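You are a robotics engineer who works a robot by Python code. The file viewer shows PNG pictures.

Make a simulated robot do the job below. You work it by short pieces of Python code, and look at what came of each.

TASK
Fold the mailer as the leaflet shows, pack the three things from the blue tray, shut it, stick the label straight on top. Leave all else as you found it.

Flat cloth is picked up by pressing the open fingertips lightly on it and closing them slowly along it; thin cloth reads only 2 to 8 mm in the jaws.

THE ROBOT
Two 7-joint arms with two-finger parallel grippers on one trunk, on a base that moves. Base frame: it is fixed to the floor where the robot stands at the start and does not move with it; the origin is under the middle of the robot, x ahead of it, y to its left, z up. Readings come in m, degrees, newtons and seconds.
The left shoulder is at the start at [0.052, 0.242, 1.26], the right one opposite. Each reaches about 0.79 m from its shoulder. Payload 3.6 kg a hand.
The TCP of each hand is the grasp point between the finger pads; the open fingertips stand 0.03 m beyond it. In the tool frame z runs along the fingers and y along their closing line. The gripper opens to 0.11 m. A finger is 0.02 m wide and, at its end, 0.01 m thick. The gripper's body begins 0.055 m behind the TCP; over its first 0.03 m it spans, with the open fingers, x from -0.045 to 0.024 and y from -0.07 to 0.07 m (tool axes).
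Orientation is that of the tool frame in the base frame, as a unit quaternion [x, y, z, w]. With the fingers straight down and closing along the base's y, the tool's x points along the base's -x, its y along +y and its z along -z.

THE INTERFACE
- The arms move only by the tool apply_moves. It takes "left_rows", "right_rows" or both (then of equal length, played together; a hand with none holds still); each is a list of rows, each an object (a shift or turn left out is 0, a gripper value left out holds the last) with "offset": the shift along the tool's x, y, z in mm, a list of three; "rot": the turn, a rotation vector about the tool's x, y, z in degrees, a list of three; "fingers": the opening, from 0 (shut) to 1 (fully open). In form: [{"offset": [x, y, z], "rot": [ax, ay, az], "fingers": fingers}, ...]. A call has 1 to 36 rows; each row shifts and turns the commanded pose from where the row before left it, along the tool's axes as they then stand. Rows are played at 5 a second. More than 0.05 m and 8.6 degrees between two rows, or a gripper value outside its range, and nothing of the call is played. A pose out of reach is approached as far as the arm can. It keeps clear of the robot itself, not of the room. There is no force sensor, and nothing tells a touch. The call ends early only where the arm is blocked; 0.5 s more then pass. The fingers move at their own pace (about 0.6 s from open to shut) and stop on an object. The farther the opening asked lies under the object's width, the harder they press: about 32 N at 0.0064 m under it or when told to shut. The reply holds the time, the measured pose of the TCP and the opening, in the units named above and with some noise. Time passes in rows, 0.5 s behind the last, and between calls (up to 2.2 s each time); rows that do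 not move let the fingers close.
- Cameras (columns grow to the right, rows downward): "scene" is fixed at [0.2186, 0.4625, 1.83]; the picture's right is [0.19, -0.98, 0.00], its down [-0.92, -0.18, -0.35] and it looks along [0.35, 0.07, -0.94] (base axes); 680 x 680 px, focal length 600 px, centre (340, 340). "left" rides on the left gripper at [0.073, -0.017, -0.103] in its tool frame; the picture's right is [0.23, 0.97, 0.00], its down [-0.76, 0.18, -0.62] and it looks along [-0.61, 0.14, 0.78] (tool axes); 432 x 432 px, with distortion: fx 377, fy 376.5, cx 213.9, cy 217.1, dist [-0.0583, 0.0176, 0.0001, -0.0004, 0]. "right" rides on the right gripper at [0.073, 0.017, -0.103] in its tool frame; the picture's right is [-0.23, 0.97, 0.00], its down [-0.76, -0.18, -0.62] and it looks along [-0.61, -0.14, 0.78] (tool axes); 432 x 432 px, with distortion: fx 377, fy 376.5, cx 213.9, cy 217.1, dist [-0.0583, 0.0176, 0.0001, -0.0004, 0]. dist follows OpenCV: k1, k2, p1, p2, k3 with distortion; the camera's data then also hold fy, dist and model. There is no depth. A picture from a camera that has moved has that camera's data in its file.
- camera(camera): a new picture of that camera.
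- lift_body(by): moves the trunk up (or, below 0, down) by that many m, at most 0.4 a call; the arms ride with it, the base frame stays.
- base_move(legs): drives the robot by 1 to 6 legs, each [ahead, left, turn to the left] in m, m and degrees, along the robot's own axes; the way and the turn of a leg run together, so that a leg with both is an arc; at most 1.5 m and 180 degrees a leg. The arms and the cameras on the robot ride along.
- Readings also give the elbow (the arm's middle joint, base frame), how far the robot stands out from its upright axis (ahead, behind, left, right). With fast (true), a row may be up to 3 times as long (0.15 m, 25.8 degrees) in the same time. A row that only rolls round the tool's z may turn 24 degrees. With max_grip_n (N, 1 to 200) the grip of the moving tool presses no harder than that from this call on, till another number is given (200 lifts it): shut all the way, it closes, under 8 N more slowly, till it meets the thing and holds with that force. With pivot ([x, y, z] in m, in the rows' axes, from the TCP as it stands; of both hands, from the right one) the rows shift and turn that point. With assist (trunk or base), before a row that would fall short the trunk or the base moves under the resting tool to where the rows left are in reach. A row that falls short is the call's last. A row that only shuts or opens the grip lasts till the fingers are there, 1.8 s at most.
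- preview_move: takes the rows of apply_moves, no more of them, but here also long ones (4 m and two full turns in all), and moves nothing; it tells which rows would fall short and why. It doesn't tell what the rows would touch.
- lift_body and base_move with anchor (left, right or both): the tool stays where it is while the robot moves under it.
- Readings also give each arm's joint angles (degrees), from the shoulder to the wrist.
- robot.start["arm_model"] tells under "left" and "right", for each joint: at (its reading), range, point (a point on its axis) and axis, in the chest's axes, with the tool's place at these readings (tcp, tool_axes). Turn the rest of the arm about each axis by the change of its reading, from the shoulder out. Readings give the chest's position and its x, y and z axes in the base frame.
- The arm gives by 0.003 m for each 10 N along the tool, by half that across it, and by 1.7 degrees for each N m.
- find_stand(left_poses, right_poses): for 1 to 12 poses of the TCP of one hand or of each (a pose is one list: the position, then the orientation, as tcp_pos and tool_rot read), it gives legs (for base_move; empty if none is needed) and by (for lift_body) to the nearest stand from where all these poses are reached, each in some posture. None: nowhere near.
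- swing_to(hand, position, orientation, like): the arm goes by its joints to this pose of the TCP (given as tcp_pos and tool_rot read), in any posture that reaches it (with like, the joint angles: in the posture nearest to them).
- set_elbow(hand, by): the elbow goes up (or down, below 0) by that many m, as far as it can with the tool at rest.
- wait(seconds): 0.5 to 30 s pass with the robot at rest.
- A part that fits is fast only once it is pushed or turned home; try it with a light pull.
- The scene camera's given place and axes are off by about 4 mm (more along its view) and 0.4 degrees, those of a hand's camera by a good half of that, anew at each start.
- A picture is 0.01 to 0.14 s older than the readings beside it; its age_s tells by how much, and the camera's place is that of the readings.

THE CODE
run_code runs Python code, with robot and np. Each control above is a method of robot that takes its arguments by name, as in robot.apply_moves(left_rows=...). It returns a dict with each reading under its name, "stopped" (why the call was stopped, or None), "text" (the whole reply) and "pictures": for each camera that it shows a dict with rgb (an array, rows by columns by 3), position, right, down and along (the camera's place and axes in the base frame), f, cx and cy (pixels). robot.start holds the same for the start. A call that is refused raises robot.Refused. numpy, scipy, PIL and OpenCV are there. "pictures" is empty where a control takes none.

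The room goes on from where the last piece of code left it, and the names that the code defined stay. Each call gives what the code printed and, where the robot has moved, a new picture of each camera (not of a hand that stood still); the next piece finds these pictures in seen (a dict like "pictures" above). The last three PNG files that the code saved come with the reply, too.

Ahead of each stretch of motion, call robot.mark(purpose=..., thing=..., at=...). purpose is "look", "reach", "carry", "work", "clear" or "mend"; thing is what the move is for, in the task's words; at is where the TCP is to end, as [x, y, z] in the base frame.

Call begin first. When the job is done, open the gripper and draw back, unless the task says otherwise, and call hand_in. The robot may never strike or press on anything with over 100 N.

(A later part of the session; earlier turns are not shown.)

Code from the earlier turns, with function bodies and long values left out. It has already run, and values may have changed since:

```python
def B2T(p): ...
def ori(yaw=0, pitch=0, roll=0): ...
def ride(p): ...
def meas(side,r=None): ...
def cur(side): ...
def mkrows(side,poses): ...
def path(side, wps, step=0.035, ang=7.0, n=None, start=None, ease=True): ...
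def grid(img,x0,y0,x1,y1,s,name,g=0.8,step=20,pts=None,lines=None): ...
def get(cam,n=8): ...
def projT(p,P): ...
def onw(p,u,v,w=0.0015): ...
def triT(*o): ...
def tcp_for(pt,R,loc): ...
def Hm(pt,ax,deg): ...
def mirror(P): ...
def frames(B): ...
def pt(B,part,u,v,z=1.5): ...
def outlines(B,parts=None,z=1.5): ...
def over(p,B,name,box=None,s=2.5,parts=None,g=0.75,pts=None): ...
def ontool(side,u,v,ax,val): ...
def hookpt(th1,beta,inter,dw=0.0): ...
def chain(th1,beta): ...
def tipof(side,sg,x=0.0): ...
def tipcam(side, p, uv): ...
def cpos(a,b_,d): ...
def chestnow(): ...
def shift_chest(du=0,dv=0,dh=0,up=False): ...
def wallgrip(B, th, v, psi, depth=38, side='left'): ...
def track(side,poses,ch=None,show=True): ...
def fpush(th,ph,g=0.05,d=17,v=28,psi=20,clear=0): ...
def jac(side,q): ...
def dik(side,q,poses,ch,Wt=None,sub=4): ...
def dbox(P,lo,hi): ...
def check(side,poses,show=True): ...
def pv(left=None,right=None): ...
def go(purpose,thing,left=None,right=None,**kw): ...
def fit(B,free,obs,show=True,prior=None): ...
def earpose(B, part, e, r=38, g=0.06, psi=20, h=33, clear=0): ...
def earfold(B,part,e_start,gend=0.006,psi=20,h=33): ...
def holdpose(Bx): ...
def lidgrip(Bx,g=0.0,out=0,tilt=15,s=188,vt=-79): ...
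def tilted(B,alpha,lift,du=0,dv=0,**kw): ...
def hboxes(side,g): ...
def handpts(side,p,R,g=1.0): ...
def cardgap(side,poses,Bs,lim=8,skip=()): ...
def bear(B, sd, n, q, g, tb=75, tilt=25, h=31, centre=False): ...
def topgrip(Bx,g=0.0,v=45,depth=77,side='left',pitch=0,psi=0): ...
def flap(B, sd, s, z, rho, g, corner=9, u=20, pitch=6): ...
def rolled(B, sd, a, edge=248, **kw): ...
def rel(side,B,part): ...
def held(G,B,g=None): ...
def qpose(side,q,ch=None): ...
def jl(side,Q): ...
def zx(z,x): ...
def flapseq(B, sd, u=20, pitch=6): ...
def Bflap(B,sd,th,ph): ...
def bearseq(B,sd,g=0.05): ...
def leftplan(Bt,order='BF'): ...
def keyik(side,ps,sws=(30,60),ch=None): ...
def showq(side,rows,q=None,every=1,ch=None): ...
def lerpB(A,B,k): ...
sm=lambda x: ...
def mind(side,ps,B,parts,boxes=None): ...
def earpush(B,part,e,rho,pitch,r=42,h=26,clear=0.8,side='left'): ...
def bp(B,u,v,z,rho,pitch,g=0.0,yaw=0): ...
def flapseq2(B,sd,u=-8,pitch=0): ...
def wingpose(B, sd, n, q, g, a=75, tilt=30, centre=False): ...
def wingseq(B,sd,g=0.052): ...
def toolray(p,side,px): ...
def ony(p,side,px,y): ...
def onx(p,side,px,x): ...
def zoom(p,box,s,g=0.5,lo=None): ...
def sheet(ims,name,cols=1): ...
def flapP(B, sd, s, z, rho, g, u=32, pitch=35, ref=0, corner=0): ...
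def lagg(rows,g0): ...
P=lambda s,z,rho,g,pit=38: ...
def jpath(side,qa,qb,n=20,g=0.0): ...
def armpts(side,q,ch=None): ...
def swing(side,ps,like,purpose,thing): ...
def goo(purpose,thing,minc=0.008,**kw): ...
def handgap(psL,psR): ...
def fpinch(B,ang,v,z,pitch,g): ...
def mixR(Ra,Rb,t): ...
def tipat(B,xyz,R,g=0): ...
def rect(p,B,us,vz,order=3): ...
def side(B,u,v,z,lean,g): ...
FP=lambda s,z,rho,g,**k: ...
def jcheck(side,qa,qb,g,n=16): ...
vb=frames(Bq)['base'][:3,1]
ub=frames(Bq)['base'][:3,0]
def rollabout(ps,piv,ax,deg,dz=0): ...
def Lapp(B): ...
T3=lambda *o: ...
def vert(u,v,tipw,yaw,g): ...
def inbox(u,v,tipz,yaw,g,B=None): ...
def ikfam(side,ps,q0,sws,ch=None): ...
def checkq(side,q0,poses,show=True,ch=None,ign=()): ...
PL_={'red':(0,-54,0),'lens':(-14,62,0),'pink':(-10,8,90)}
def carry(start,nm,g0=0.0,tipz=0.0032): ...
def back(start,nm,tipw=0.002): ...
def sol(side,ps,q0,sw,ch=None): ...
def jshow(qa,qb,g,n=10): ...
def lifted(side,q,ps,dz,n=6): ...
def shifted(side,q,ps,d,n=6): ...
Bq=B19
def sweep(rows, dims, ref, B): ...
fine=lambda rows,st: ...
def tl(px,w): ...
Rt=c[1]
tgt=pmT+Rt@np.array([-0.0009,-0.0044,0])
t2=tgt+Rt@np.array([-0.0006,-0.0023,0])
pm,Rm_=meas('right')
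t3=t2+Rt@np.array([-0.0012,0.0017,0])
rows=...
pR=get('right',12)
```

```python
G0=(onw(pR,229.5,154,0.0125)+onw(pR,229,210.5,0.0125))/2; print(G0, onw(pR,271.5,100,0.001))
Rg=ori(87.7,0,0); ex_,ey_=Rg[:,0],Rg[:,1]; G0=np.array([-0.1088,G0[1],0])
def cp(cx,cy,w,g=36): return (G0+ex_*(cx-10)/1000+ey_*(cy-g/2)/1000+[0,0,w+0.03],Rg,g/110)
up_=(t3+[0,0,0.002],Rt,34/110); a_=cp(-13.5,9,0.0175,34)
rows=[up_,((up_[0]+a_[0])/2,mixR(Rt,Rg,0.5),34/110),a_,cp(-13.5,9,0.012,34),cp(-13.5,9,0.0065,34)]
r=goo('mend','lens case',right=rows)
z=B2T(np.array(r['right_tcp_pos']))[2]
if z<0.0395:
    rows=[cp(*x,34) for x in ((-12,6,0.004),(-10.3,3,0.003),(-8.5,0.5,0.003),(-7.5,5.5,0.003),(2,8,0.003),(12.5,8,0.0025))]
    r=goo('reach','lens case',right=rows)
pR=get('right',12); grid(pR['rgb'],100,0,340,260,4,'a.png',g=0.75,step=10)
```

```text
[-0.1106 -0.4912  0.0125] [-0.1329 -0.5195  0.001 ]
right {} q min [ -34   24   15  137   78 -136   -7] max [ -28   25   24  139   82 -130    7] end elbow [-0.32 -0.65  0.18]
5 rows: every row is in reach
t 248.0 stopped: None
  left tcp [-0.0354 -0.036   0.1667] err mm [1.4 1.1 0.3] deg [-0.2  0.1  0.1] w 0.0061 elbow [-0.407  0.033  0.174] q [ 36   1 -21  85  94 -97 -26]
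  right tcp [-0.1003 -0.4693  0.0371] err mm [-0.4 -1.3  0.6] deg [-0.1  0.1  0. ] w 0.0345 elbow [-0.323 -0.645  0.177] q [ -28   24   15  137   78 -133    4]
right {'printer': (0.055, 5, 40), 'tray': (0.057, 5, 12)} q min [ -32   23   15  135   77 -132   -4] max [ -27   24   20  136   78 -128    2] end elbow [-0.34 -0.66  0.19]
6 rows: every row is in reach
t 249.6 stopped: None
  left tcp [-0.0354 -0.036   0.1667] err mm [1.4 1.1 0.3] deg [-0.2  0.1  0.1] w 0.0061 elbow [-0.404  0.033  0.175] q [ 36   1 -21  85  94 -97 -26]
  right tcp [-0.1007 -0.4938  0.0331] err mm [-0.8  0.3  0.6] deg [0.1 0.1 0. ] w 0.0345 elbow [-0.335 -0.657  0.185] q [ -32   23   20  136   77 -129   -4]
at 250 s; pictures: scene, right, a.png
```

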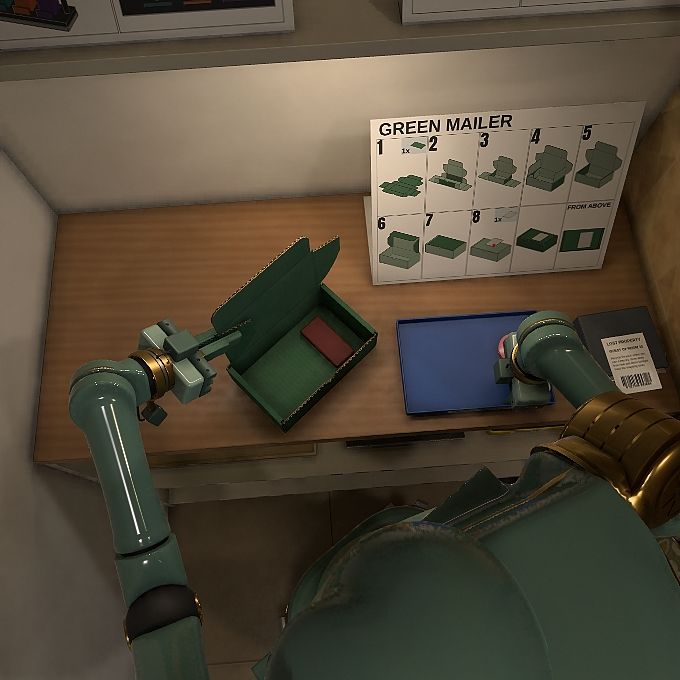

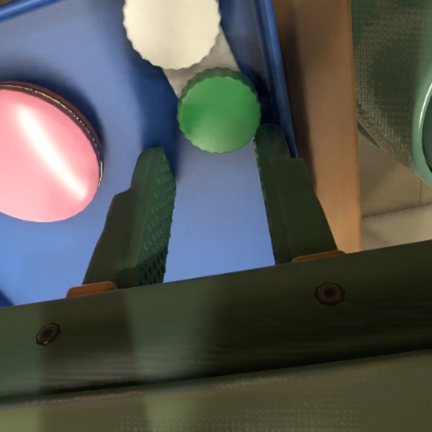

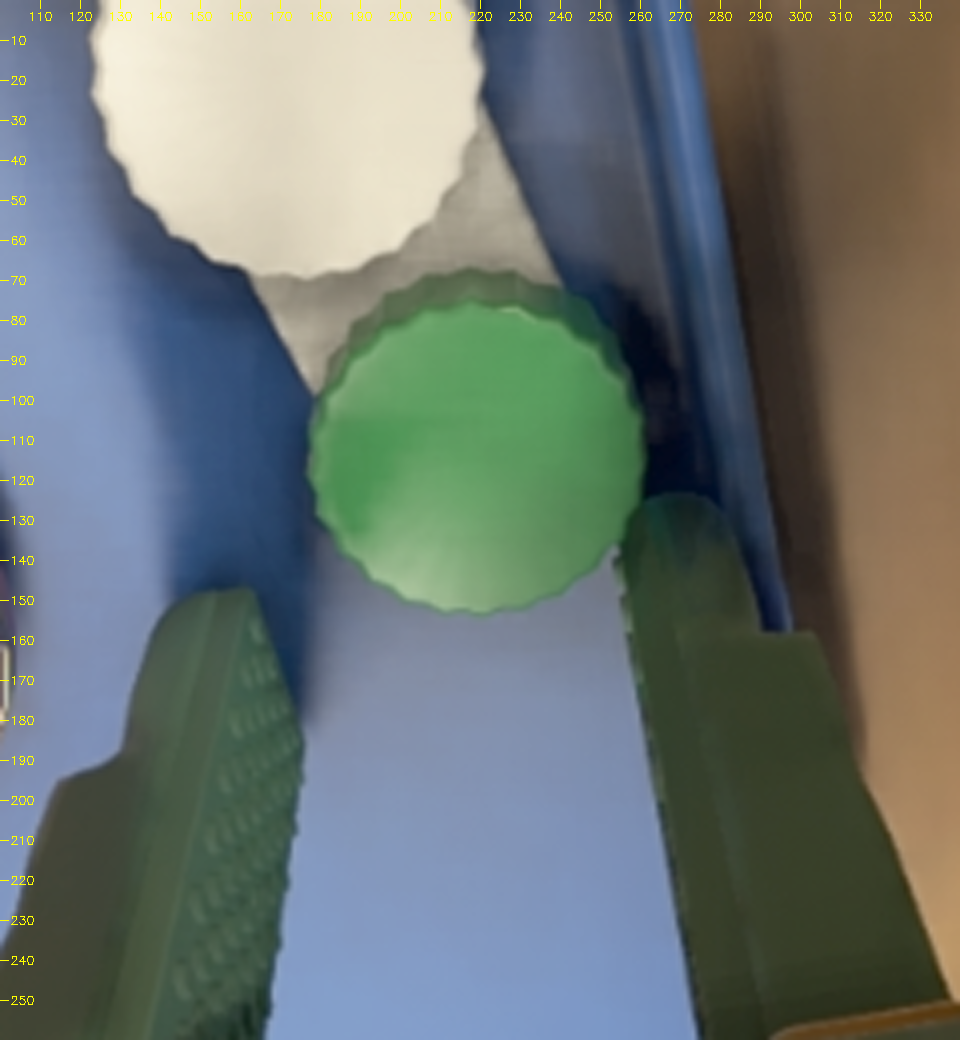

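```python
def loc(px,w): X=onw(pR,*px,w); return X[:2]*1000
def circ(P):
    P=np.array(P); A_=np.c_[2*P,np.ones(len(P))]; s=np.linalg.lstsq(A_,(P**2).sum(1),rcond=None)[0]; return s[:2],np.sqrt(s[2]+s[:2]@s[:2])
Gc=circ([loc(x,.0125) for x in ((261.3,115),(177.5,116),(219,75.5),(218,153.5),(249,87),(190,142))]); Wc=circ([loc(x,.0125) for x in ((221.3,19),(123,20),(175,69.7),(209,53),(138,55))]); print(Gc,Wc)
for nm,px,w in (('rim in',(263,5),.0135),('rim in',(281,125),.0135),('rim out',(274.5,5),.0135),('rim out',(297.5,155),.0135),('floor',(254.5,5),.001),('floor',(268,80),.001),('plate f',(222,28),.003),('plate f',(240,69),.003),('plate r',(162,69),.003),('plate r',(178,98),.003)): print(nm,loc(px,w).round(1))
pS=get('scene',12); grid(pS['rgb'],385,305,570,425,6,'a.png',g=0.7,step=10); grid(pR['rgb'],0,0,432,260,2.8,'b.png',g=0.7)
print([onw(pS,*x,0.0135).round(4) for x in ((397,320),(406,414.5))])
```

```text
(array([-109.7703, -513.8371]), np.float64(14.216002249301559)) (array([-104.0504, -547.0229]), np.float64(14.529256103156333))
rim in [-130.8 -544.1]
rim in [-129.6 -505.8]
rim out [-134.  -543.2]
rim out [-133.5 -492.5]
floor [-129.1 -542.5]
floor [-128.7 -517.8]
plate f [-117.5 -539.1]
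plate f [-120.1 -524.8]
plate r [ -94.4 -531.9]
plate r [ -96.4 -520.7]
[array([ 0.0371, -0.3168,  0.0135]), array([-0.133 , -0.3132,  0.0135])]
at 250 s; pictures: a.png, b.png
```

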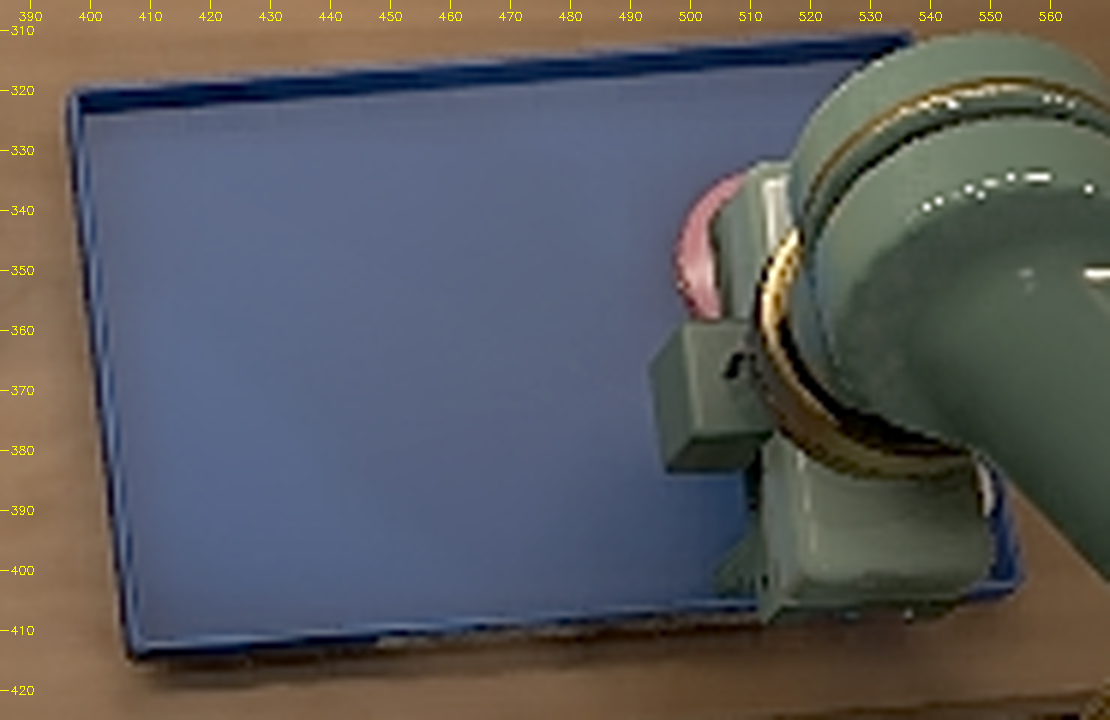

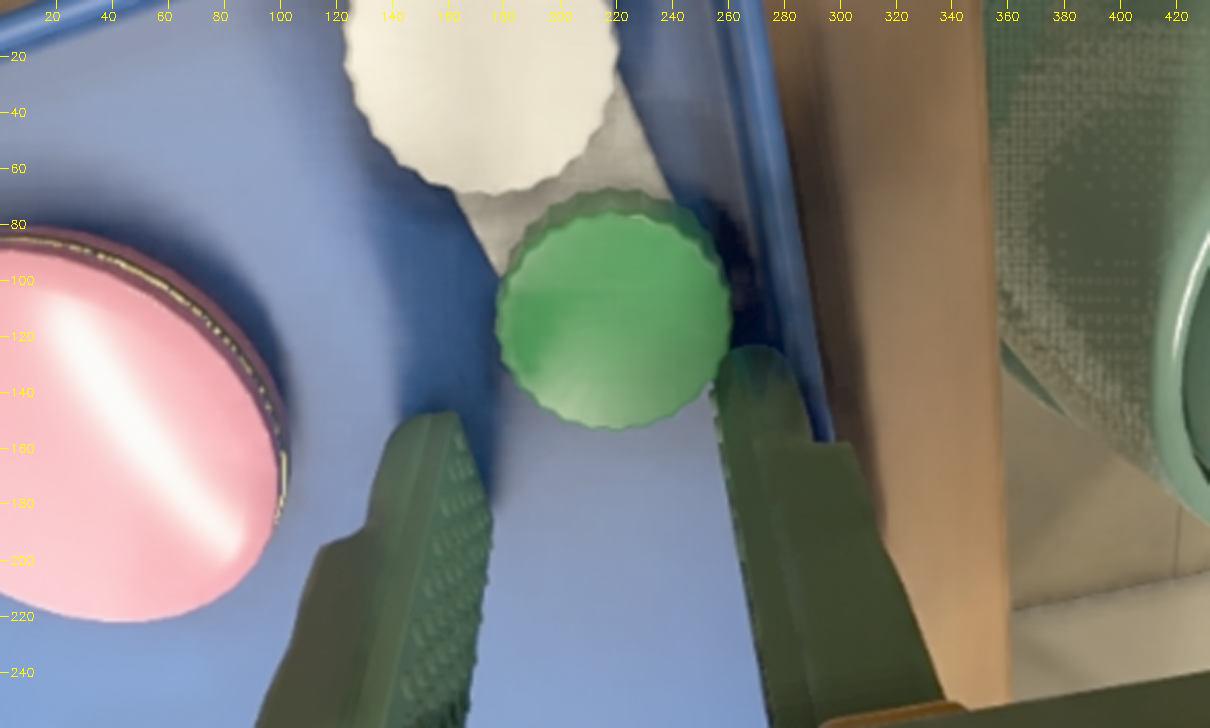

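```python
c=cur('right')
rows=[(c[0]+np.array(d_)/1000,c[1],g/110) for d_,g in (((2,-1.2,0),34),((4.5,-2.2,0),30),((7,-3.0,0),26),((8.5,-3.5,0),26))]
r=goo('mend','lens case',right=rows)
pR=get('right',12); grid(pR['rgb'],0,0,432,260,2.8,'b.png',g=0.7)
```

```text
right {'printer': (0.055, 3, 40), 'tray': (0.058, 3, 12)} q min [ -32   23   21  135   77 -128   -5] max [ -31   24   21  136   78 -128   -4] end elbow [-0.33 -0.66  0.18]
4 rows: every row is in reach
t 250.8 stopped: None
  left tcp [-0.0354 -0.036   0.1667] err mm [1.4 1.1 0.3] deg [-0.2  0.1  0.1] w 0.0061 elbow [-0.404  0.033  0.175] q [ 36   1 -21  85  94 -97 -26]
  right tcp [-0.0923 -0.4973  0.0322] err mm [-0.9  0.3 -0.3] deg [0.1 0.1 0. ] w 0.0264 elbow [-0.33  -0.66   0.183] q [ -31   24   21  135   78 -128   -4]
at 251 s; pictures: scene, right, b.png
```

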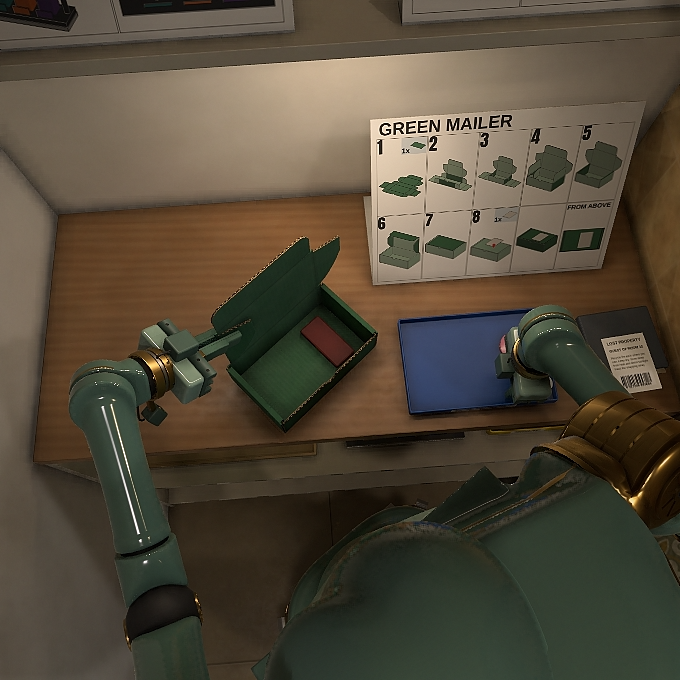

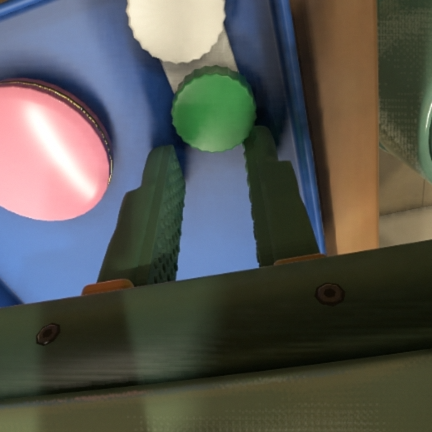

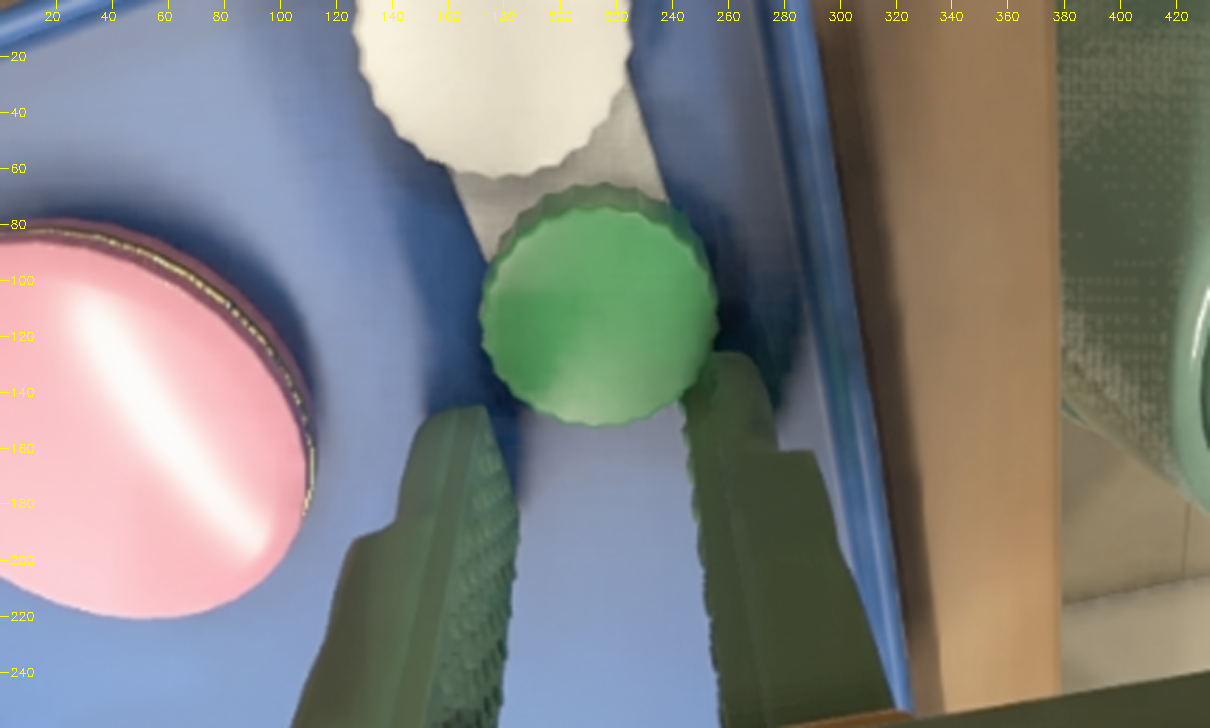

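```python
Gc=circ([loc(x,.0125) for x in ((256.3,112),(172,113),(214,73.5),(212,151.7),(244,85),(184,140))]); Wc=circ([loc(x,.0125) for x in ((225.7,15),(126.5,12),(177,63),(212,45),(143,50))]); print(Gc,Wc)
for nm,px,w in (('rim in',(279,5),.0135),('rim in',(301,130),.0135),('floor',(268,5),.001),('floor',(289,110),.001),('plate f',(224.5,28),.003),('plate f',(238,70),.003),('plate r',(159.5,60),.003),('plate r',(173,92),.003),('side rim',(5,17),.0135),('side rim',(45,1),.0135)): print(nm,loc(px,w).round(1))
Pc=circ([loc(x,.0095) for x in ((109,165),(60,220.5),(10,86),(60,94),(95,125),(90,208),(20,215))]); print('pink',Pc)
```

```text
(array([ -98.6678, -518.745 ]), np.float64(14.28069589268942)) (array([ -96.2217, -552.5792]), np.float64(14.495485848867979))
rim in [-125.8 -546.7]
rim in [-126.6 -505.8]
floor [-123.8 -545.2]
floor [-124.7 -508.5]
plate f [-108.8 -542.7]
plate f [-109.9 -528.5]
plate r [ -85.1 -538.9]
plate r [ -85.9 -527.1]
side rim [ -47.8 -565.8]
side rim [ -61.4 -566.1]
pink (array([ -26.6186, -519.1089]), np.float64(29.788418235326176))
at 251 s; pictures: none, as the robot has not moved
```

```python
Rg=ori(93,0,0); ex_,ey_=Rg[:,0],Rg[:,1]; W0=np.r_[(Gc[0]+Wc[0])/2000,0]; c=cur('right')
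def wp_(w,g=34): return (W0+ey_*(14.2-g/2)/1000+[0.0006,0,w+0.03],Rg,g/110)
up_=(c[0]+[0,0.002,0.016],c[1],26/110)
rows=[(c[0]+[0,0.002,0.007],c[1],26/110),up_,((up_[0]+wp_(0.02)[0])/2+[0,0,0.002],mixR(c[1],Rg,0.5),34/110),wp_(0.019),wp_(0.013),wp_(0.007)]
r=goo('reach','lens case',right=rows)
z=B2T(np.array(r['right_tcp_pos']))[2]
if z<0.0395:
    e=(wp_(0.0025)[0]+ey_*0.0015,Rg,0.0)
    r=goo('reach','lens case',right=[wp_(0.003),e,e],max_grip_n=15)
pR=get('right',12); grid(pR['rgb'],0,0,432,260,2.8,'b.png',g=0.7)
```

```text
right {'printer': (0.034, 5, 18)} q min [ -36   22   21  134   80 -132  -18] max [ -31   26   30  137   84 -125    1] end elbow [-0.35 -0.67  0.2 ]
6 rows: every row is in reach
t 252.3 stopped: None
  left tcp [-0.0353 -0.036   0.1667] err mm [1.5 1.1 0.3] deg [-0.2  0.1  0.1] w 0.0061 elbow [-0.404  0.033  0.175] q [ 36   1 -21  85  94 -97 -26]
  right tcp [-0.0947 -0.5354  0.0375] err mm [-0.6  0.1  0.5] deg [ 0.1  0.1 -0.1] w 0.0342 elbow [-0.351 -0.669  0.197] q [ -36   22   30  135   80 -126  -18]
right {'printer': (0.032, 2, 18), 'tray': (0.057, 1, 12)} q min [ -35   21   29  134   78 -125  -20] max [ -35   21   29  134   79 -125  -19] end elbow [-0.35 -0.66  0.19]
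3 rows: every row is in reach
t 253.5 stopped: None
  left tcp [-0.0353 -0.036   0.1667] err mm [1.5 1.1 0.3] deg [-0.1  0.1  0.1] w 0.0061 elbow [-0.404  0.033  0.175] q [ 36   1 -21  85  94 -97 -26]
  right tcp [-0.0961 -0.5358  0.0332] err mm [-0.6 -0.2  0.7] deg [ 0.1  0.1 -0.1] w 0.0246 elbow [-0.355 -0.666  0.197] q [ -36   21   29  134   78 -125  -19]
at 254 s; pictures: scene, right, b.png
```

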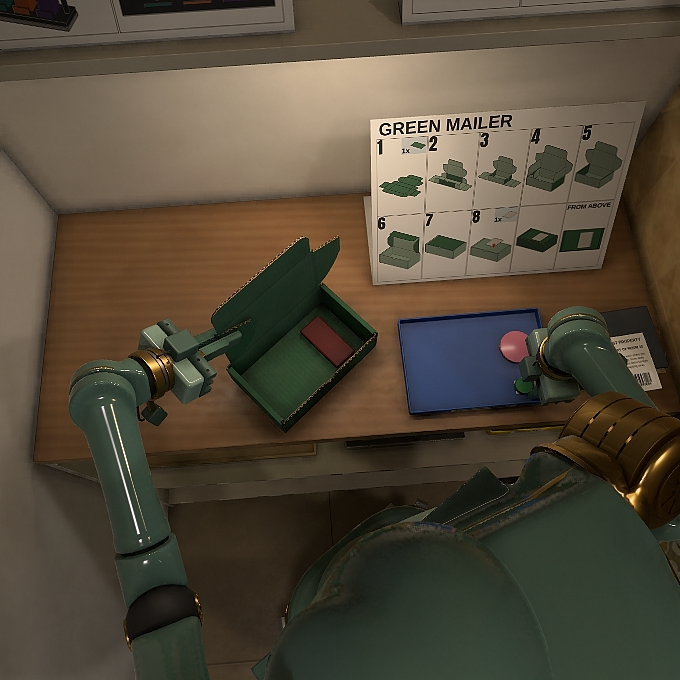

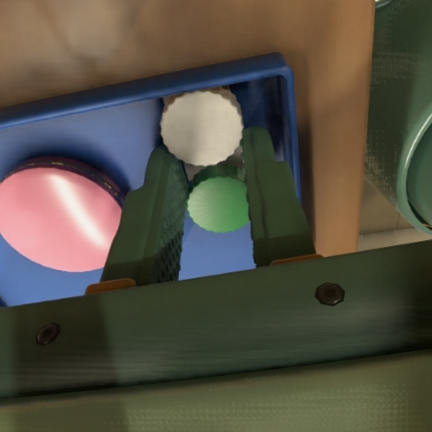

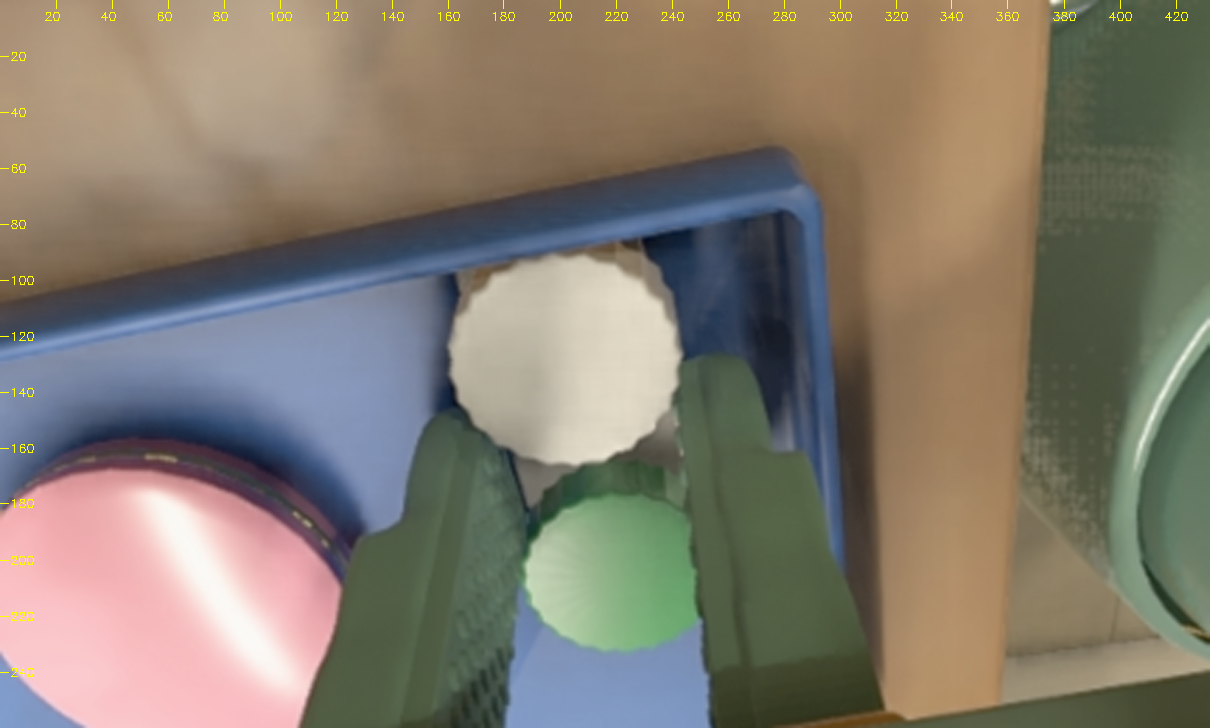

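```python
c=cur('right'); PL_['lens']=(-14,60,0)
u_,v_,y_=PL_['lens']; e=inbox(u_,v_,0.0035,y_,0); top=inbox(u_-6,v_-6,0.084,y_,0); gate=inbox(-105,-70,0.09,0,0)[0]
c2=path('right',[(c[0]+[0,0.003,0.004],c[1],0),(c[0]+[0.003,0.008,0.024],c[1],0),(np.array([-0.045,-0.42,0.09]),mixR(c[1],e[1],0.25),0),(gate,mixR(c[1],e[1],0.65),0),top,e],step=0.04)
psL=(*cur('left')[:2],0.055); print(min(handgap(psL,(*x[:2],0.3)) for x in c2[-8:])); print(sweep(fine(c2,c),(0.033,0.015),None,Bq)); cardgap('right',[(*x[:2],31/110) for x in c2],Bq,lim=9,skip=('base',))
showq('right',c2,every=3); print(robot.preview_move(right_rows=mkrows('right',c2)[0])['text'])
```

```text
(9, ('F-', 'wrist'))
(0.0142, 40, 'front')
0 [-0.095 -0.53   0.047] [ -35.   24.   29.  136.   82. -128.  -14.] sw 53 E [-0.34 -0.67  0.2 ]
3 [-0.051 -0.449  0.084] [ -18.   43.   10.  135.   97. -136.   27.] sw 55 E [-0.22 -0.68  0.21]
6 [-0.052 -0.342  0.111] [  15.   48.  -24.  132.  108. -143.   70.] sw 55 E [-0.11 -0.61  0.22]
9 [-0.065 -0.227  0.12 ] [  39.   34.  -48.  121.  112. -147.  102.] sw 51 E [-0.06 -0.5   0.22]
12 [-0.076 -0.122  0.114] [  48.   17.  -54.  102.  105. -146.  114.] sw 45 E [-0.07 -0.4   0.22]
15 [-0.075 -0.114  0.034] [  37.   11.  -49.   92.   80. -132.   93.] sw 35 E [-0.12 -0.4   0.18]
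every row is in reach
at 254 s; pictures: scene
```

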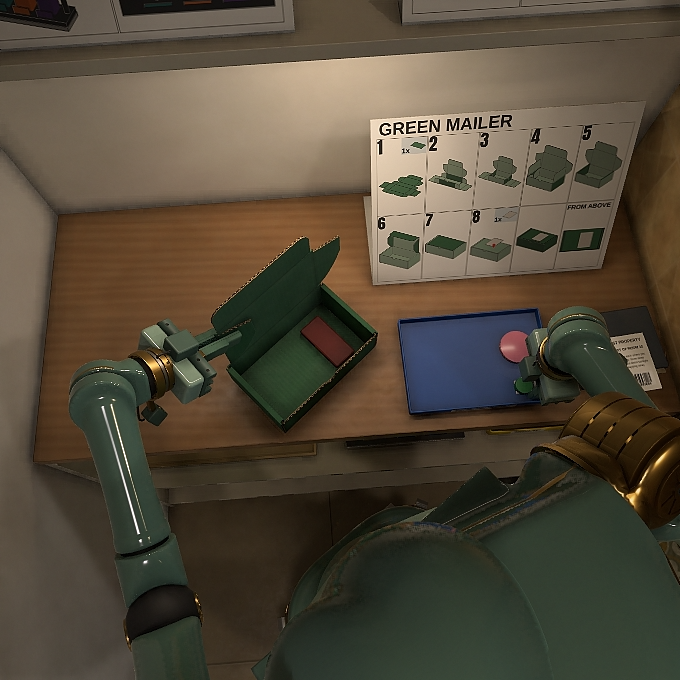

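```python
PL_['lens']=(-16,60,0); u_,v_,y_=PL_['lens']; e=inbox(u_,v_,0.0035,y_,0); top=inbox(u_-5,v_-6,0.084,y_,0)
c2=path('right',[(c[0]+[0,0.003,0.004],c[1],0),(c[0]+[0.003,0.008,0.024],c[1],0),(np.array([-0.045,-0.42,0.09]),mixR(c[1],e[1],0.25),0),(gate,mixR(c[1],e[1],0.65),0),top,e],step=0.04)
print(sweep(fine(c2,c),(0.033,0.015),None,Bq))
r=goo('carry','lens case',right=c2)
pS=get('scene',12); pR=get('right',8); over(pR,Bq,'b.png',s=2.4); grid(pS['rgb'],385,300,570,425,6,'a.png',g=0.7,step=10)
```

```text
(0.013, 40, 'front')
right {'printer': (0.043, 0, 18), 'post': (0.03, 3, 5)} q min [ -35   12  -54   92   80 -147  -14] max [  48   48   29  138  112 -128  114] end elbow [-0.12 -0.4   0.18]
16 rows: every row is in reach
t 257.2 stopped: None
  left tcp [-0.0355 -0.0361  0.1669] err mm [1.2 1.  0.5] deg [-0.2  0.1  0. ] w 0.0061 elbow [-0.406  0.034  0.174] q [ 36   1 -22  86  94 -97 -26]
  right tcp [-0.0765 -0.1149  0.0337] err mm [0.4 0.1 0.2] deg [-0.2 -0.2 -0.1] w 0.024 elbow [-0.085 -0.401  0.193] q [  43   16  -58   93   84 -125   96]
at 257 s; pictures: scene, right, b.png, a.png
```

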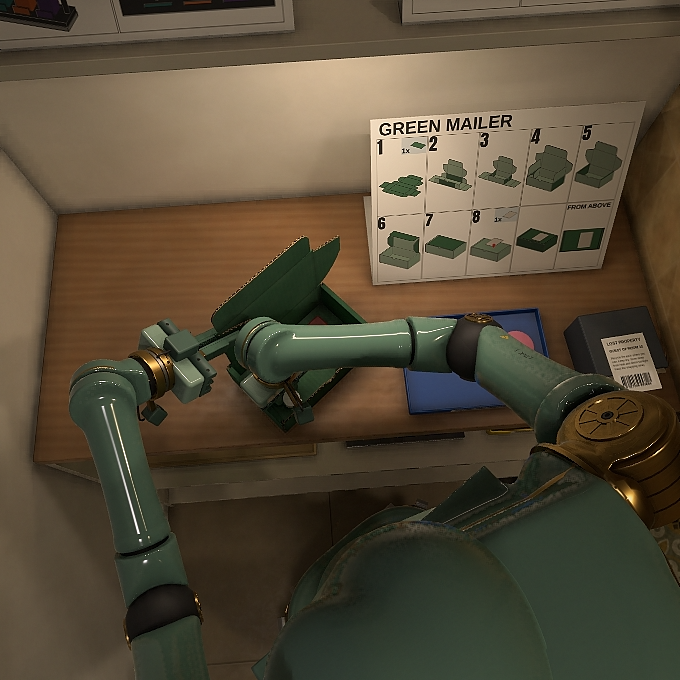

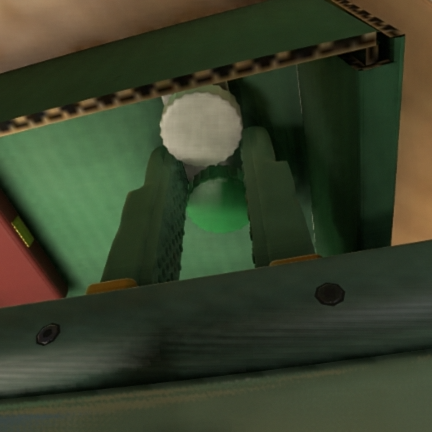

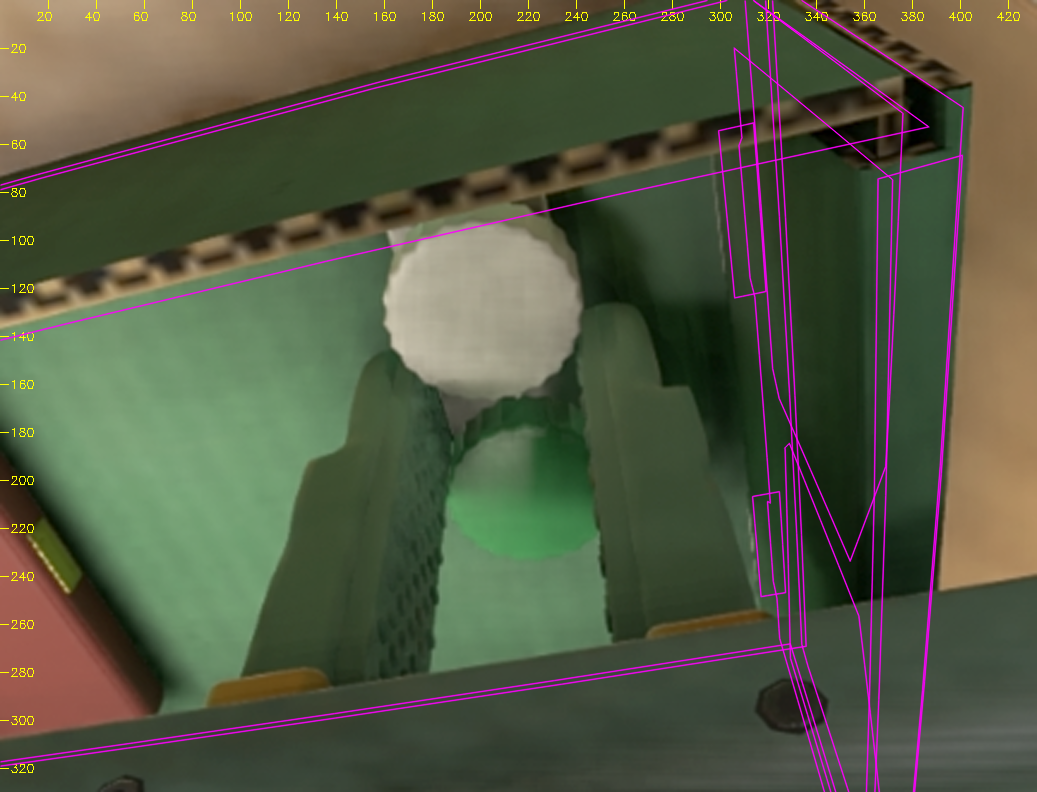

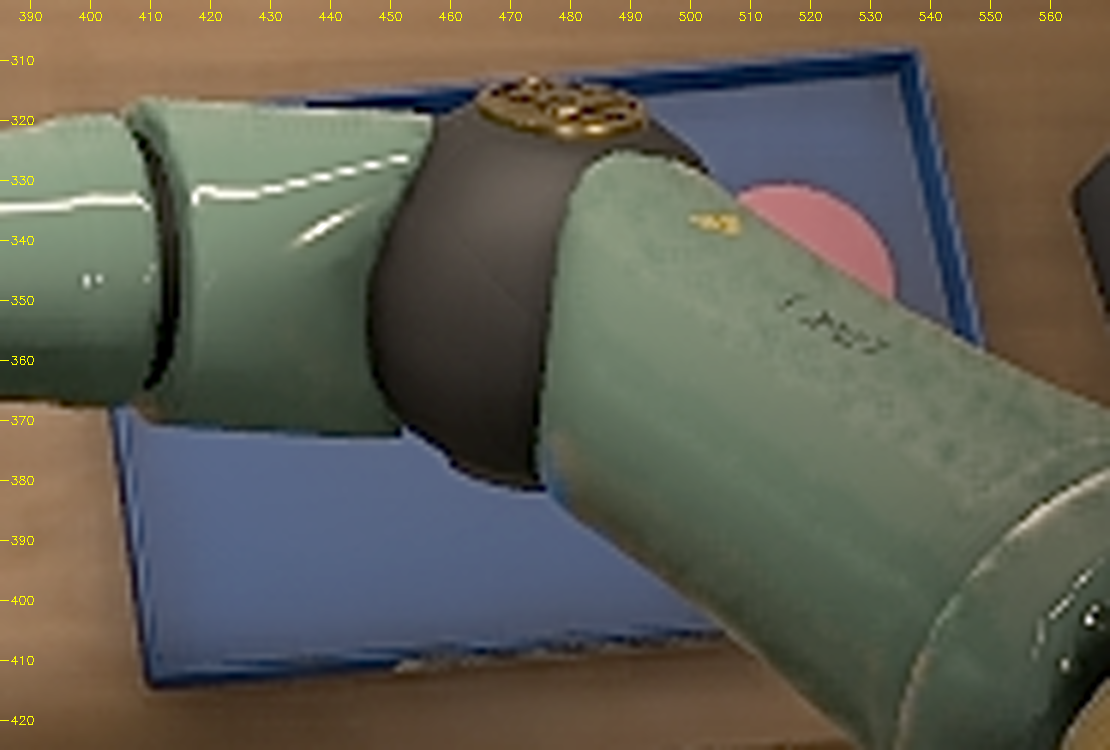

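```python
print(onw(pS,517,347,0.0105)); PINK=(-0.0262,-0.5188)
c=cur('right'); gate=vert(-0.058,-0.345,0.086,95,76)
rows=[(c[0],c[1],34/110)]+path('right',[(c[0]+[0,0,0.04],c[1],34/110),(c[0]+np.r_[-0.008*ub[:2]-0.01*vb[:2],0.08],c[1],40/110),inbox(-70,-40,0.092,18,60),gate],start=(c[0],c[1],34/110),step=0.042)
cardgap('right',rows,Bq,lim=9,skip=('base',)); print(min(handgap(psL,x) for x in rows[:7]))
r=goo('clear','lens case',right=rows)
hovP=vert(*PINK,0.035,120,76); qa=np.array(r['right_joint angles']); q_hp=sol('right',hovP,[-20,23,25,125,83,-137,-39],52); J=jshow(qa,q_hp,76/110)
```

```text
[-0.0284 -0.519   0.0105]
   right ('F+', 'spL') [(0, 8.1), (1, 8.1)]
   right ('F+', 'innL') [(0, 8.1), (1, 8.1)]
(11, ('F-', 'wrist'))
right {} q min [  20   16  -61   93   84 -139   43] max [  53   55  -32  135  110 -125  112] end elbow [-0.09 -0.63  0.25]
13 rows: every row is in reach
t 260.4 stopped: None
  left tcp [-0.0357 -0.0361  0.1668] err mm [1.1 1.  0.4] deg [-0.2 -0.1  0.1] w 0.0061 elbow [-0.405  0.032  0.175] q [ 36   1 -21  85  94 -97 -26]
  right tcp [-0.0582 -0.3457  0.117 ] err mm [-0.2 -0.7  1. ] deg [ 0.1 -0.1  0.3] w 0.0751 elbow [-0.09  -0.628  0.242] q [  19   54  -30  135  106 -134   43]
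{'printer': (0.049, 16, 18), 'post': (0.047, 13, 5)}
code186:6: RuntimeWarning: invalid value encountered in arccos
  print('  tip(box u,v,z,tilt):',[tuple(np.r_[(Fi@np.r_[(x[0]+0.03*x[1][:,2])*1000,1])[:3],np.degrees(np.arccos(-x[1][2,2]))].round().astype(int).tolist()) for x in J]); cardgap('right',J,Bq,lim=20); return J
code186:6: RuntimeWarning: invalid value encountered in cast
  print('  tip(box u,v,z,tilt):',[tuple(np.r_[(Fi@np.r_[(x[0]+0.03*x[1][:,2])*1000,1])[:3],np.degrees(np.arccos(-x[1][2,2]))].round().astype(int).tolist()) for x in J]); cardgap('right',J,Bq,lim=20); return J
  tip(box u,v,z,tilt): [(-151, -127, 90, 0), (-147, -131, 87, 2), (-144, -137, 83, 3), (-145, -147, 79, 5), (-147, -160, 74, 5), (-153, -175, 68, 6), (-162, -193, 61, 5), (-175, -212, 54, 5), (-192, -234, 48, 4), (-213, -257, 41, 2), (-239, -281, 36, -9223372036854775808)]
at 260 s; pictures: scene, right
```

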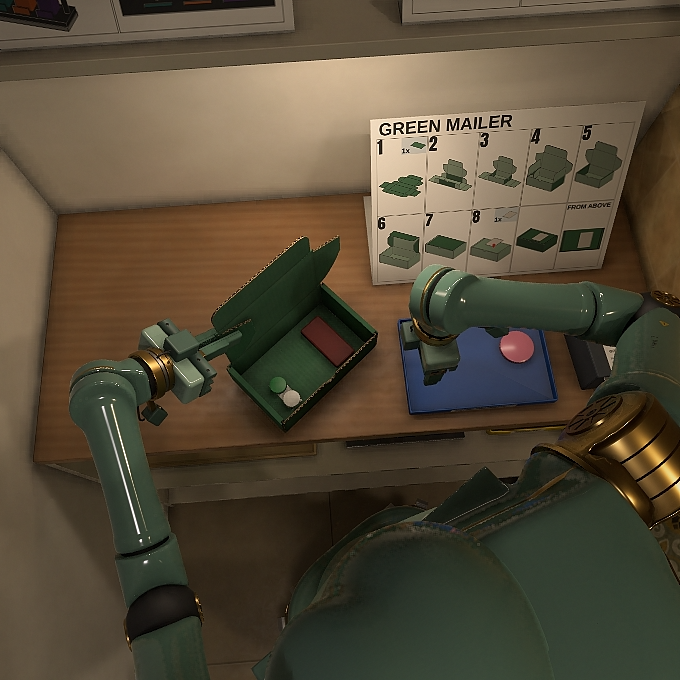

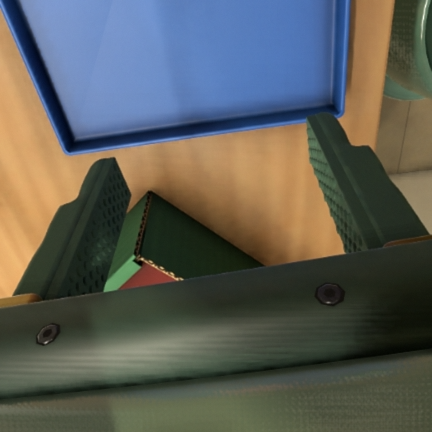

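```python
pS=get('scene',12); im=pS['rgb'].astype(float); m=(im[...,0]>im[...,2]+15)&(im[...,0]>140)&(im[...,1]<im[...,0]-25); m[:325]=0; m[370:]=0; m[:,:495]=0; m[:,540:]=0
import scipy.ndimage as ndi; m=ndi.binary_fill_holes(m); yy,xx=np.nonzero(m); X=onw(pS,xx.mean()+0.5,yy.mean()+0.5,0.0105); print(X,m.sum())
PINK=((X[0]-0.0266)/2,(X[1]-0.5191)/2); hovP=vert(*PINK,0.035,120,76)
r=swing('right',hovP,q_hp,'reach','pink compact')
pR=get('right',8)
r=goo('reach','pink compact',right=path('right',[vert(*PINK,0.002,120,76)],step=0.02))
pR=get('right',8); grid(pR['rgb'],0,0,432,300,2.4,'b.png',g=0.7)
```

```text
[-0.0276 -0.5186  0.0105] 752
t 262.4 stopped: None
  left tcp [-0.0356 -0.036   0.1668] err mm [1.1 1.1 0.4] deg [-0.2  0.1  0. ] w 0.0061 elbow [-0.405  0.032  0.175] q [ 36   1 -21  85  94 -97 -26]
  right tcp [-0.0271 -0.5187  0.066 ] err mm [-0.   0.1  1. ] deg [0.2 0.  0.1] w 0.0751 elbow [-0.26  -0.691  0.208] q [ -26   37   26  128   92 -130  -33]
clock: 262.4
left_tcp_pos: [0.4916, 0.705, 0.9982]
left_tool_rot: [0.267, 0.823, -0.158, 0.475]
left_width: 0.0061
left_joint angles: [35.9, 1.3, -21.4, 85.4, 93.8, -96.7, -26.2]
left_elbow: [0.1177, 0.6721, 1.0065]
right_tcp_pos: [0.629, 0.2422, 0.8974]
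right_tool_rot: [0.926, -0.378, -0.001, -0.00
right {'printer': (0.023, 3, 18), 'tray': (0.057, 3, 12), 'post': (0.046, 0, 5)} q min [ -26   32   24  123   83 -129  -41] max [ -24   36   25  127   91 -126  -34] end elbow [-0.27 -0.67  0.19]
4 rows: every row is in reach
t 263.5 stopped: None
  left tcp [-0.0356 -0.036   0.1668] err mm [1.1 1.1 0.4] deg [-0.2  0.1  0. ] w 0.0061 elbow [-0.405  0.032  0.175] q [ 36   1 -21  85  94 -97 -26]
  right tcp [-0.0282 -0.5176  0.0336] err mm [-1.   1.2  1.6] deg [0.1 0.1 0.1] w 0.0751 elbow [-0.273 -0.67   0.189] q [ -24   32   24  124   84 -126  -40]
at 264 s; pictures: scene, right, b.png
```

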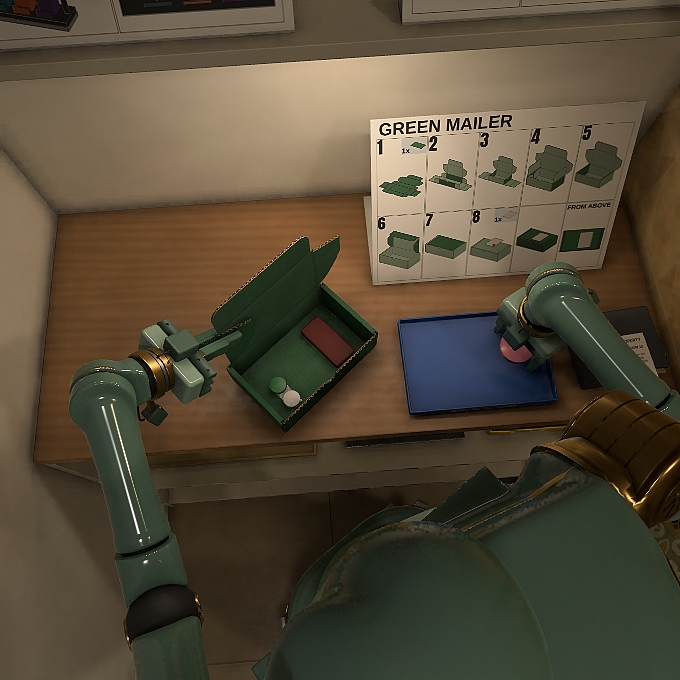

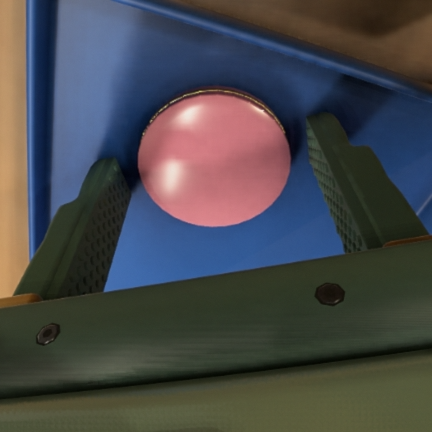

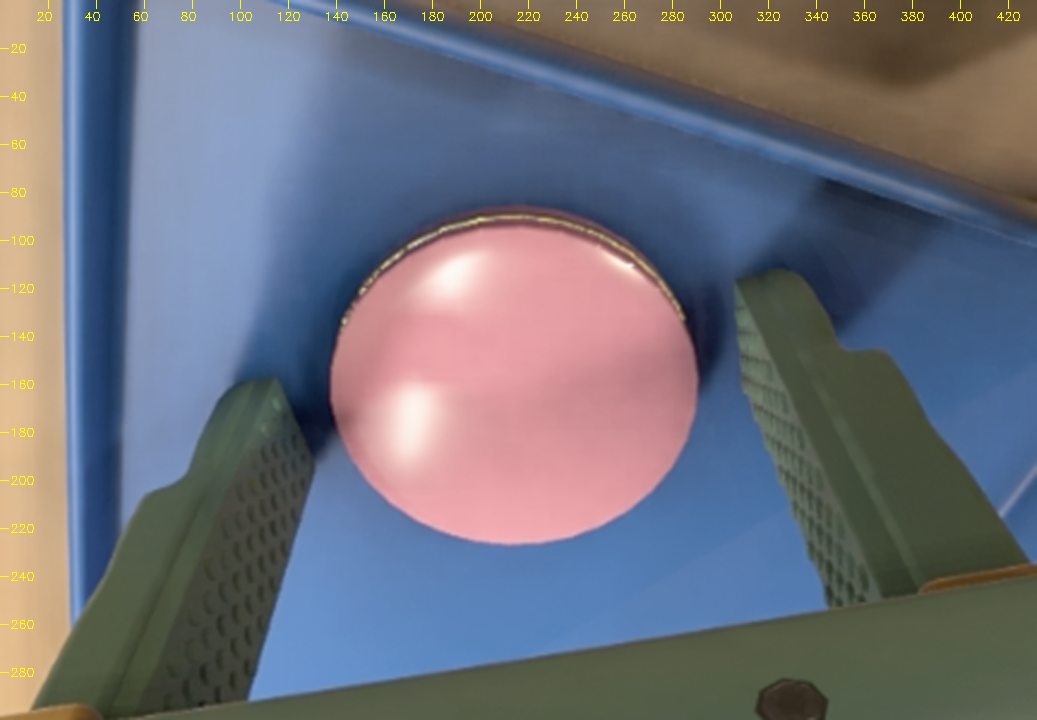

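```python
c=cur('right'); c=(c[0]+[0,0,-0.0008],c[1])
r=goo('reach','pink compact',right=[(*c,0.0)],max_grip_n=15)
if 0.055<r['right_width']<0.064:
    e=inbox(-9,7,0.003,90,0); top=inbox(-13,3,0.084,90,0); gate=inbox(-105,-85,0.09,0,0)[0]
    c3=path('right',[(c[0]+[0,0.002,0.024],c[1],0),(np.array([-0.04,-0.42,0.088]),mixR(c[1],e[1],0.25),0),(gate,mixR(c[1],e[1],0.65),0),top,e],step=0.04)
    g_=sweep(fine(c3,c),(0.03,0.03),None,Bq); hg=min(handgap(psL,(*x[:2],0.6)) for x in c3[-8:]); print(g_,hg); cardgap('right',[(*x[:2],66/110) for x in c3],Bq,lim=9,skip=('base',)); showq('right',c3,every=4)
    if g_[0]>0.009 and hg[0]>8: r=goo('carry','pink compact',right=c3)
pR=get('right',8); over(pR,Bq,'b.png',s=2.4)
```

```text
right {'printer': (0.022, 0, 18), 'tray': (0.056, 0, 12)} q min [ -24   31   24  123   83 -126  -41] max [ -24   31   24  123   83 -126  -41] end elbow [-0.27 -0.67  0.19]
1 rows: every row is in reach
t 265.5 stopped: None
  left tcp [-0.0358 -0.0361  0.1668] err mm [1.  1.  0.4] deg [-0.1  0.   0.1] w 0.0061 elbow [-0.405  0.032  0.175] q [ 36   1 -21  85  94 -97 -26]
  right tcp [-0.0282 -0.5179  0.0336] err mm [-1.   0.9  2.4] deg [-0.1 -0.1  0.2] w 0.0577 elbow [-0.27  -0.67   0.187] q [ -24   32   24  124   84 -126  -40]
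(0.0204, 29, 'front') (24, ('f-', 'wrist'))
   right ('F+', 'front') [(12, 6.4), (13, 6.4)]
0 [-0.027 -0.518  0.048] [ -25.   34.   24.  126.   88. -128.  -37.] sw 53 E [-0.27 -0.68  0.2 ]
4 [-0.044 -0.386  0.098] [   1.   48.  -10.  133.  102. -138.    2.] sw 56 E [-0.15 -0.65  0.22]
8 [-0.047 -0.228  0.119] [  38.   33.  -43.  118.  112. -150.   25.] sw 48 E [-0.07 -0.5   0.21]
12 [-0.037 -0.151  0.054] [  33.   13.  -37.   97.   84. -143.    1.] sw 29 E [-0.12 -0.42  0.17]
13 [-0.037 -0.151  0.033] [  31.   12.  -37.   94.   78. -137.   -5.] sw 28 E [-0.13 -0.42  0.16]
right {'printer': (0.035, 0, 18), 'post': (0.029, 2, 5)} q min [ -25   12  -45   94   78 -152  -37] max [  43   48   24  133  113 -128   25] end elbow [-0.13 -0.42  0.16]
14 rows: every row is in reach
t 268.7 stopped: None
  left tcp [-0.0355 -0.0361  0.1668] err mm [1.2 1.  0.4] deg [-0.1  0.1  0.1] w 0.0061 elbow [-0.407  0.033  0.175] q [ 36   1 -21  85  94 -97 -26]
  right tcp [-0.0375 -0.1504  0.0329] err mm [-0.2  0.5 -0.1] deg [-0.1 -0.1 -0.2] w 0.0577 elbow [-0.083 -0.433  0.192] q [  40   20  -51   94   84 -126   -1]
at 269 s; pictures: scene, right, b.png
```

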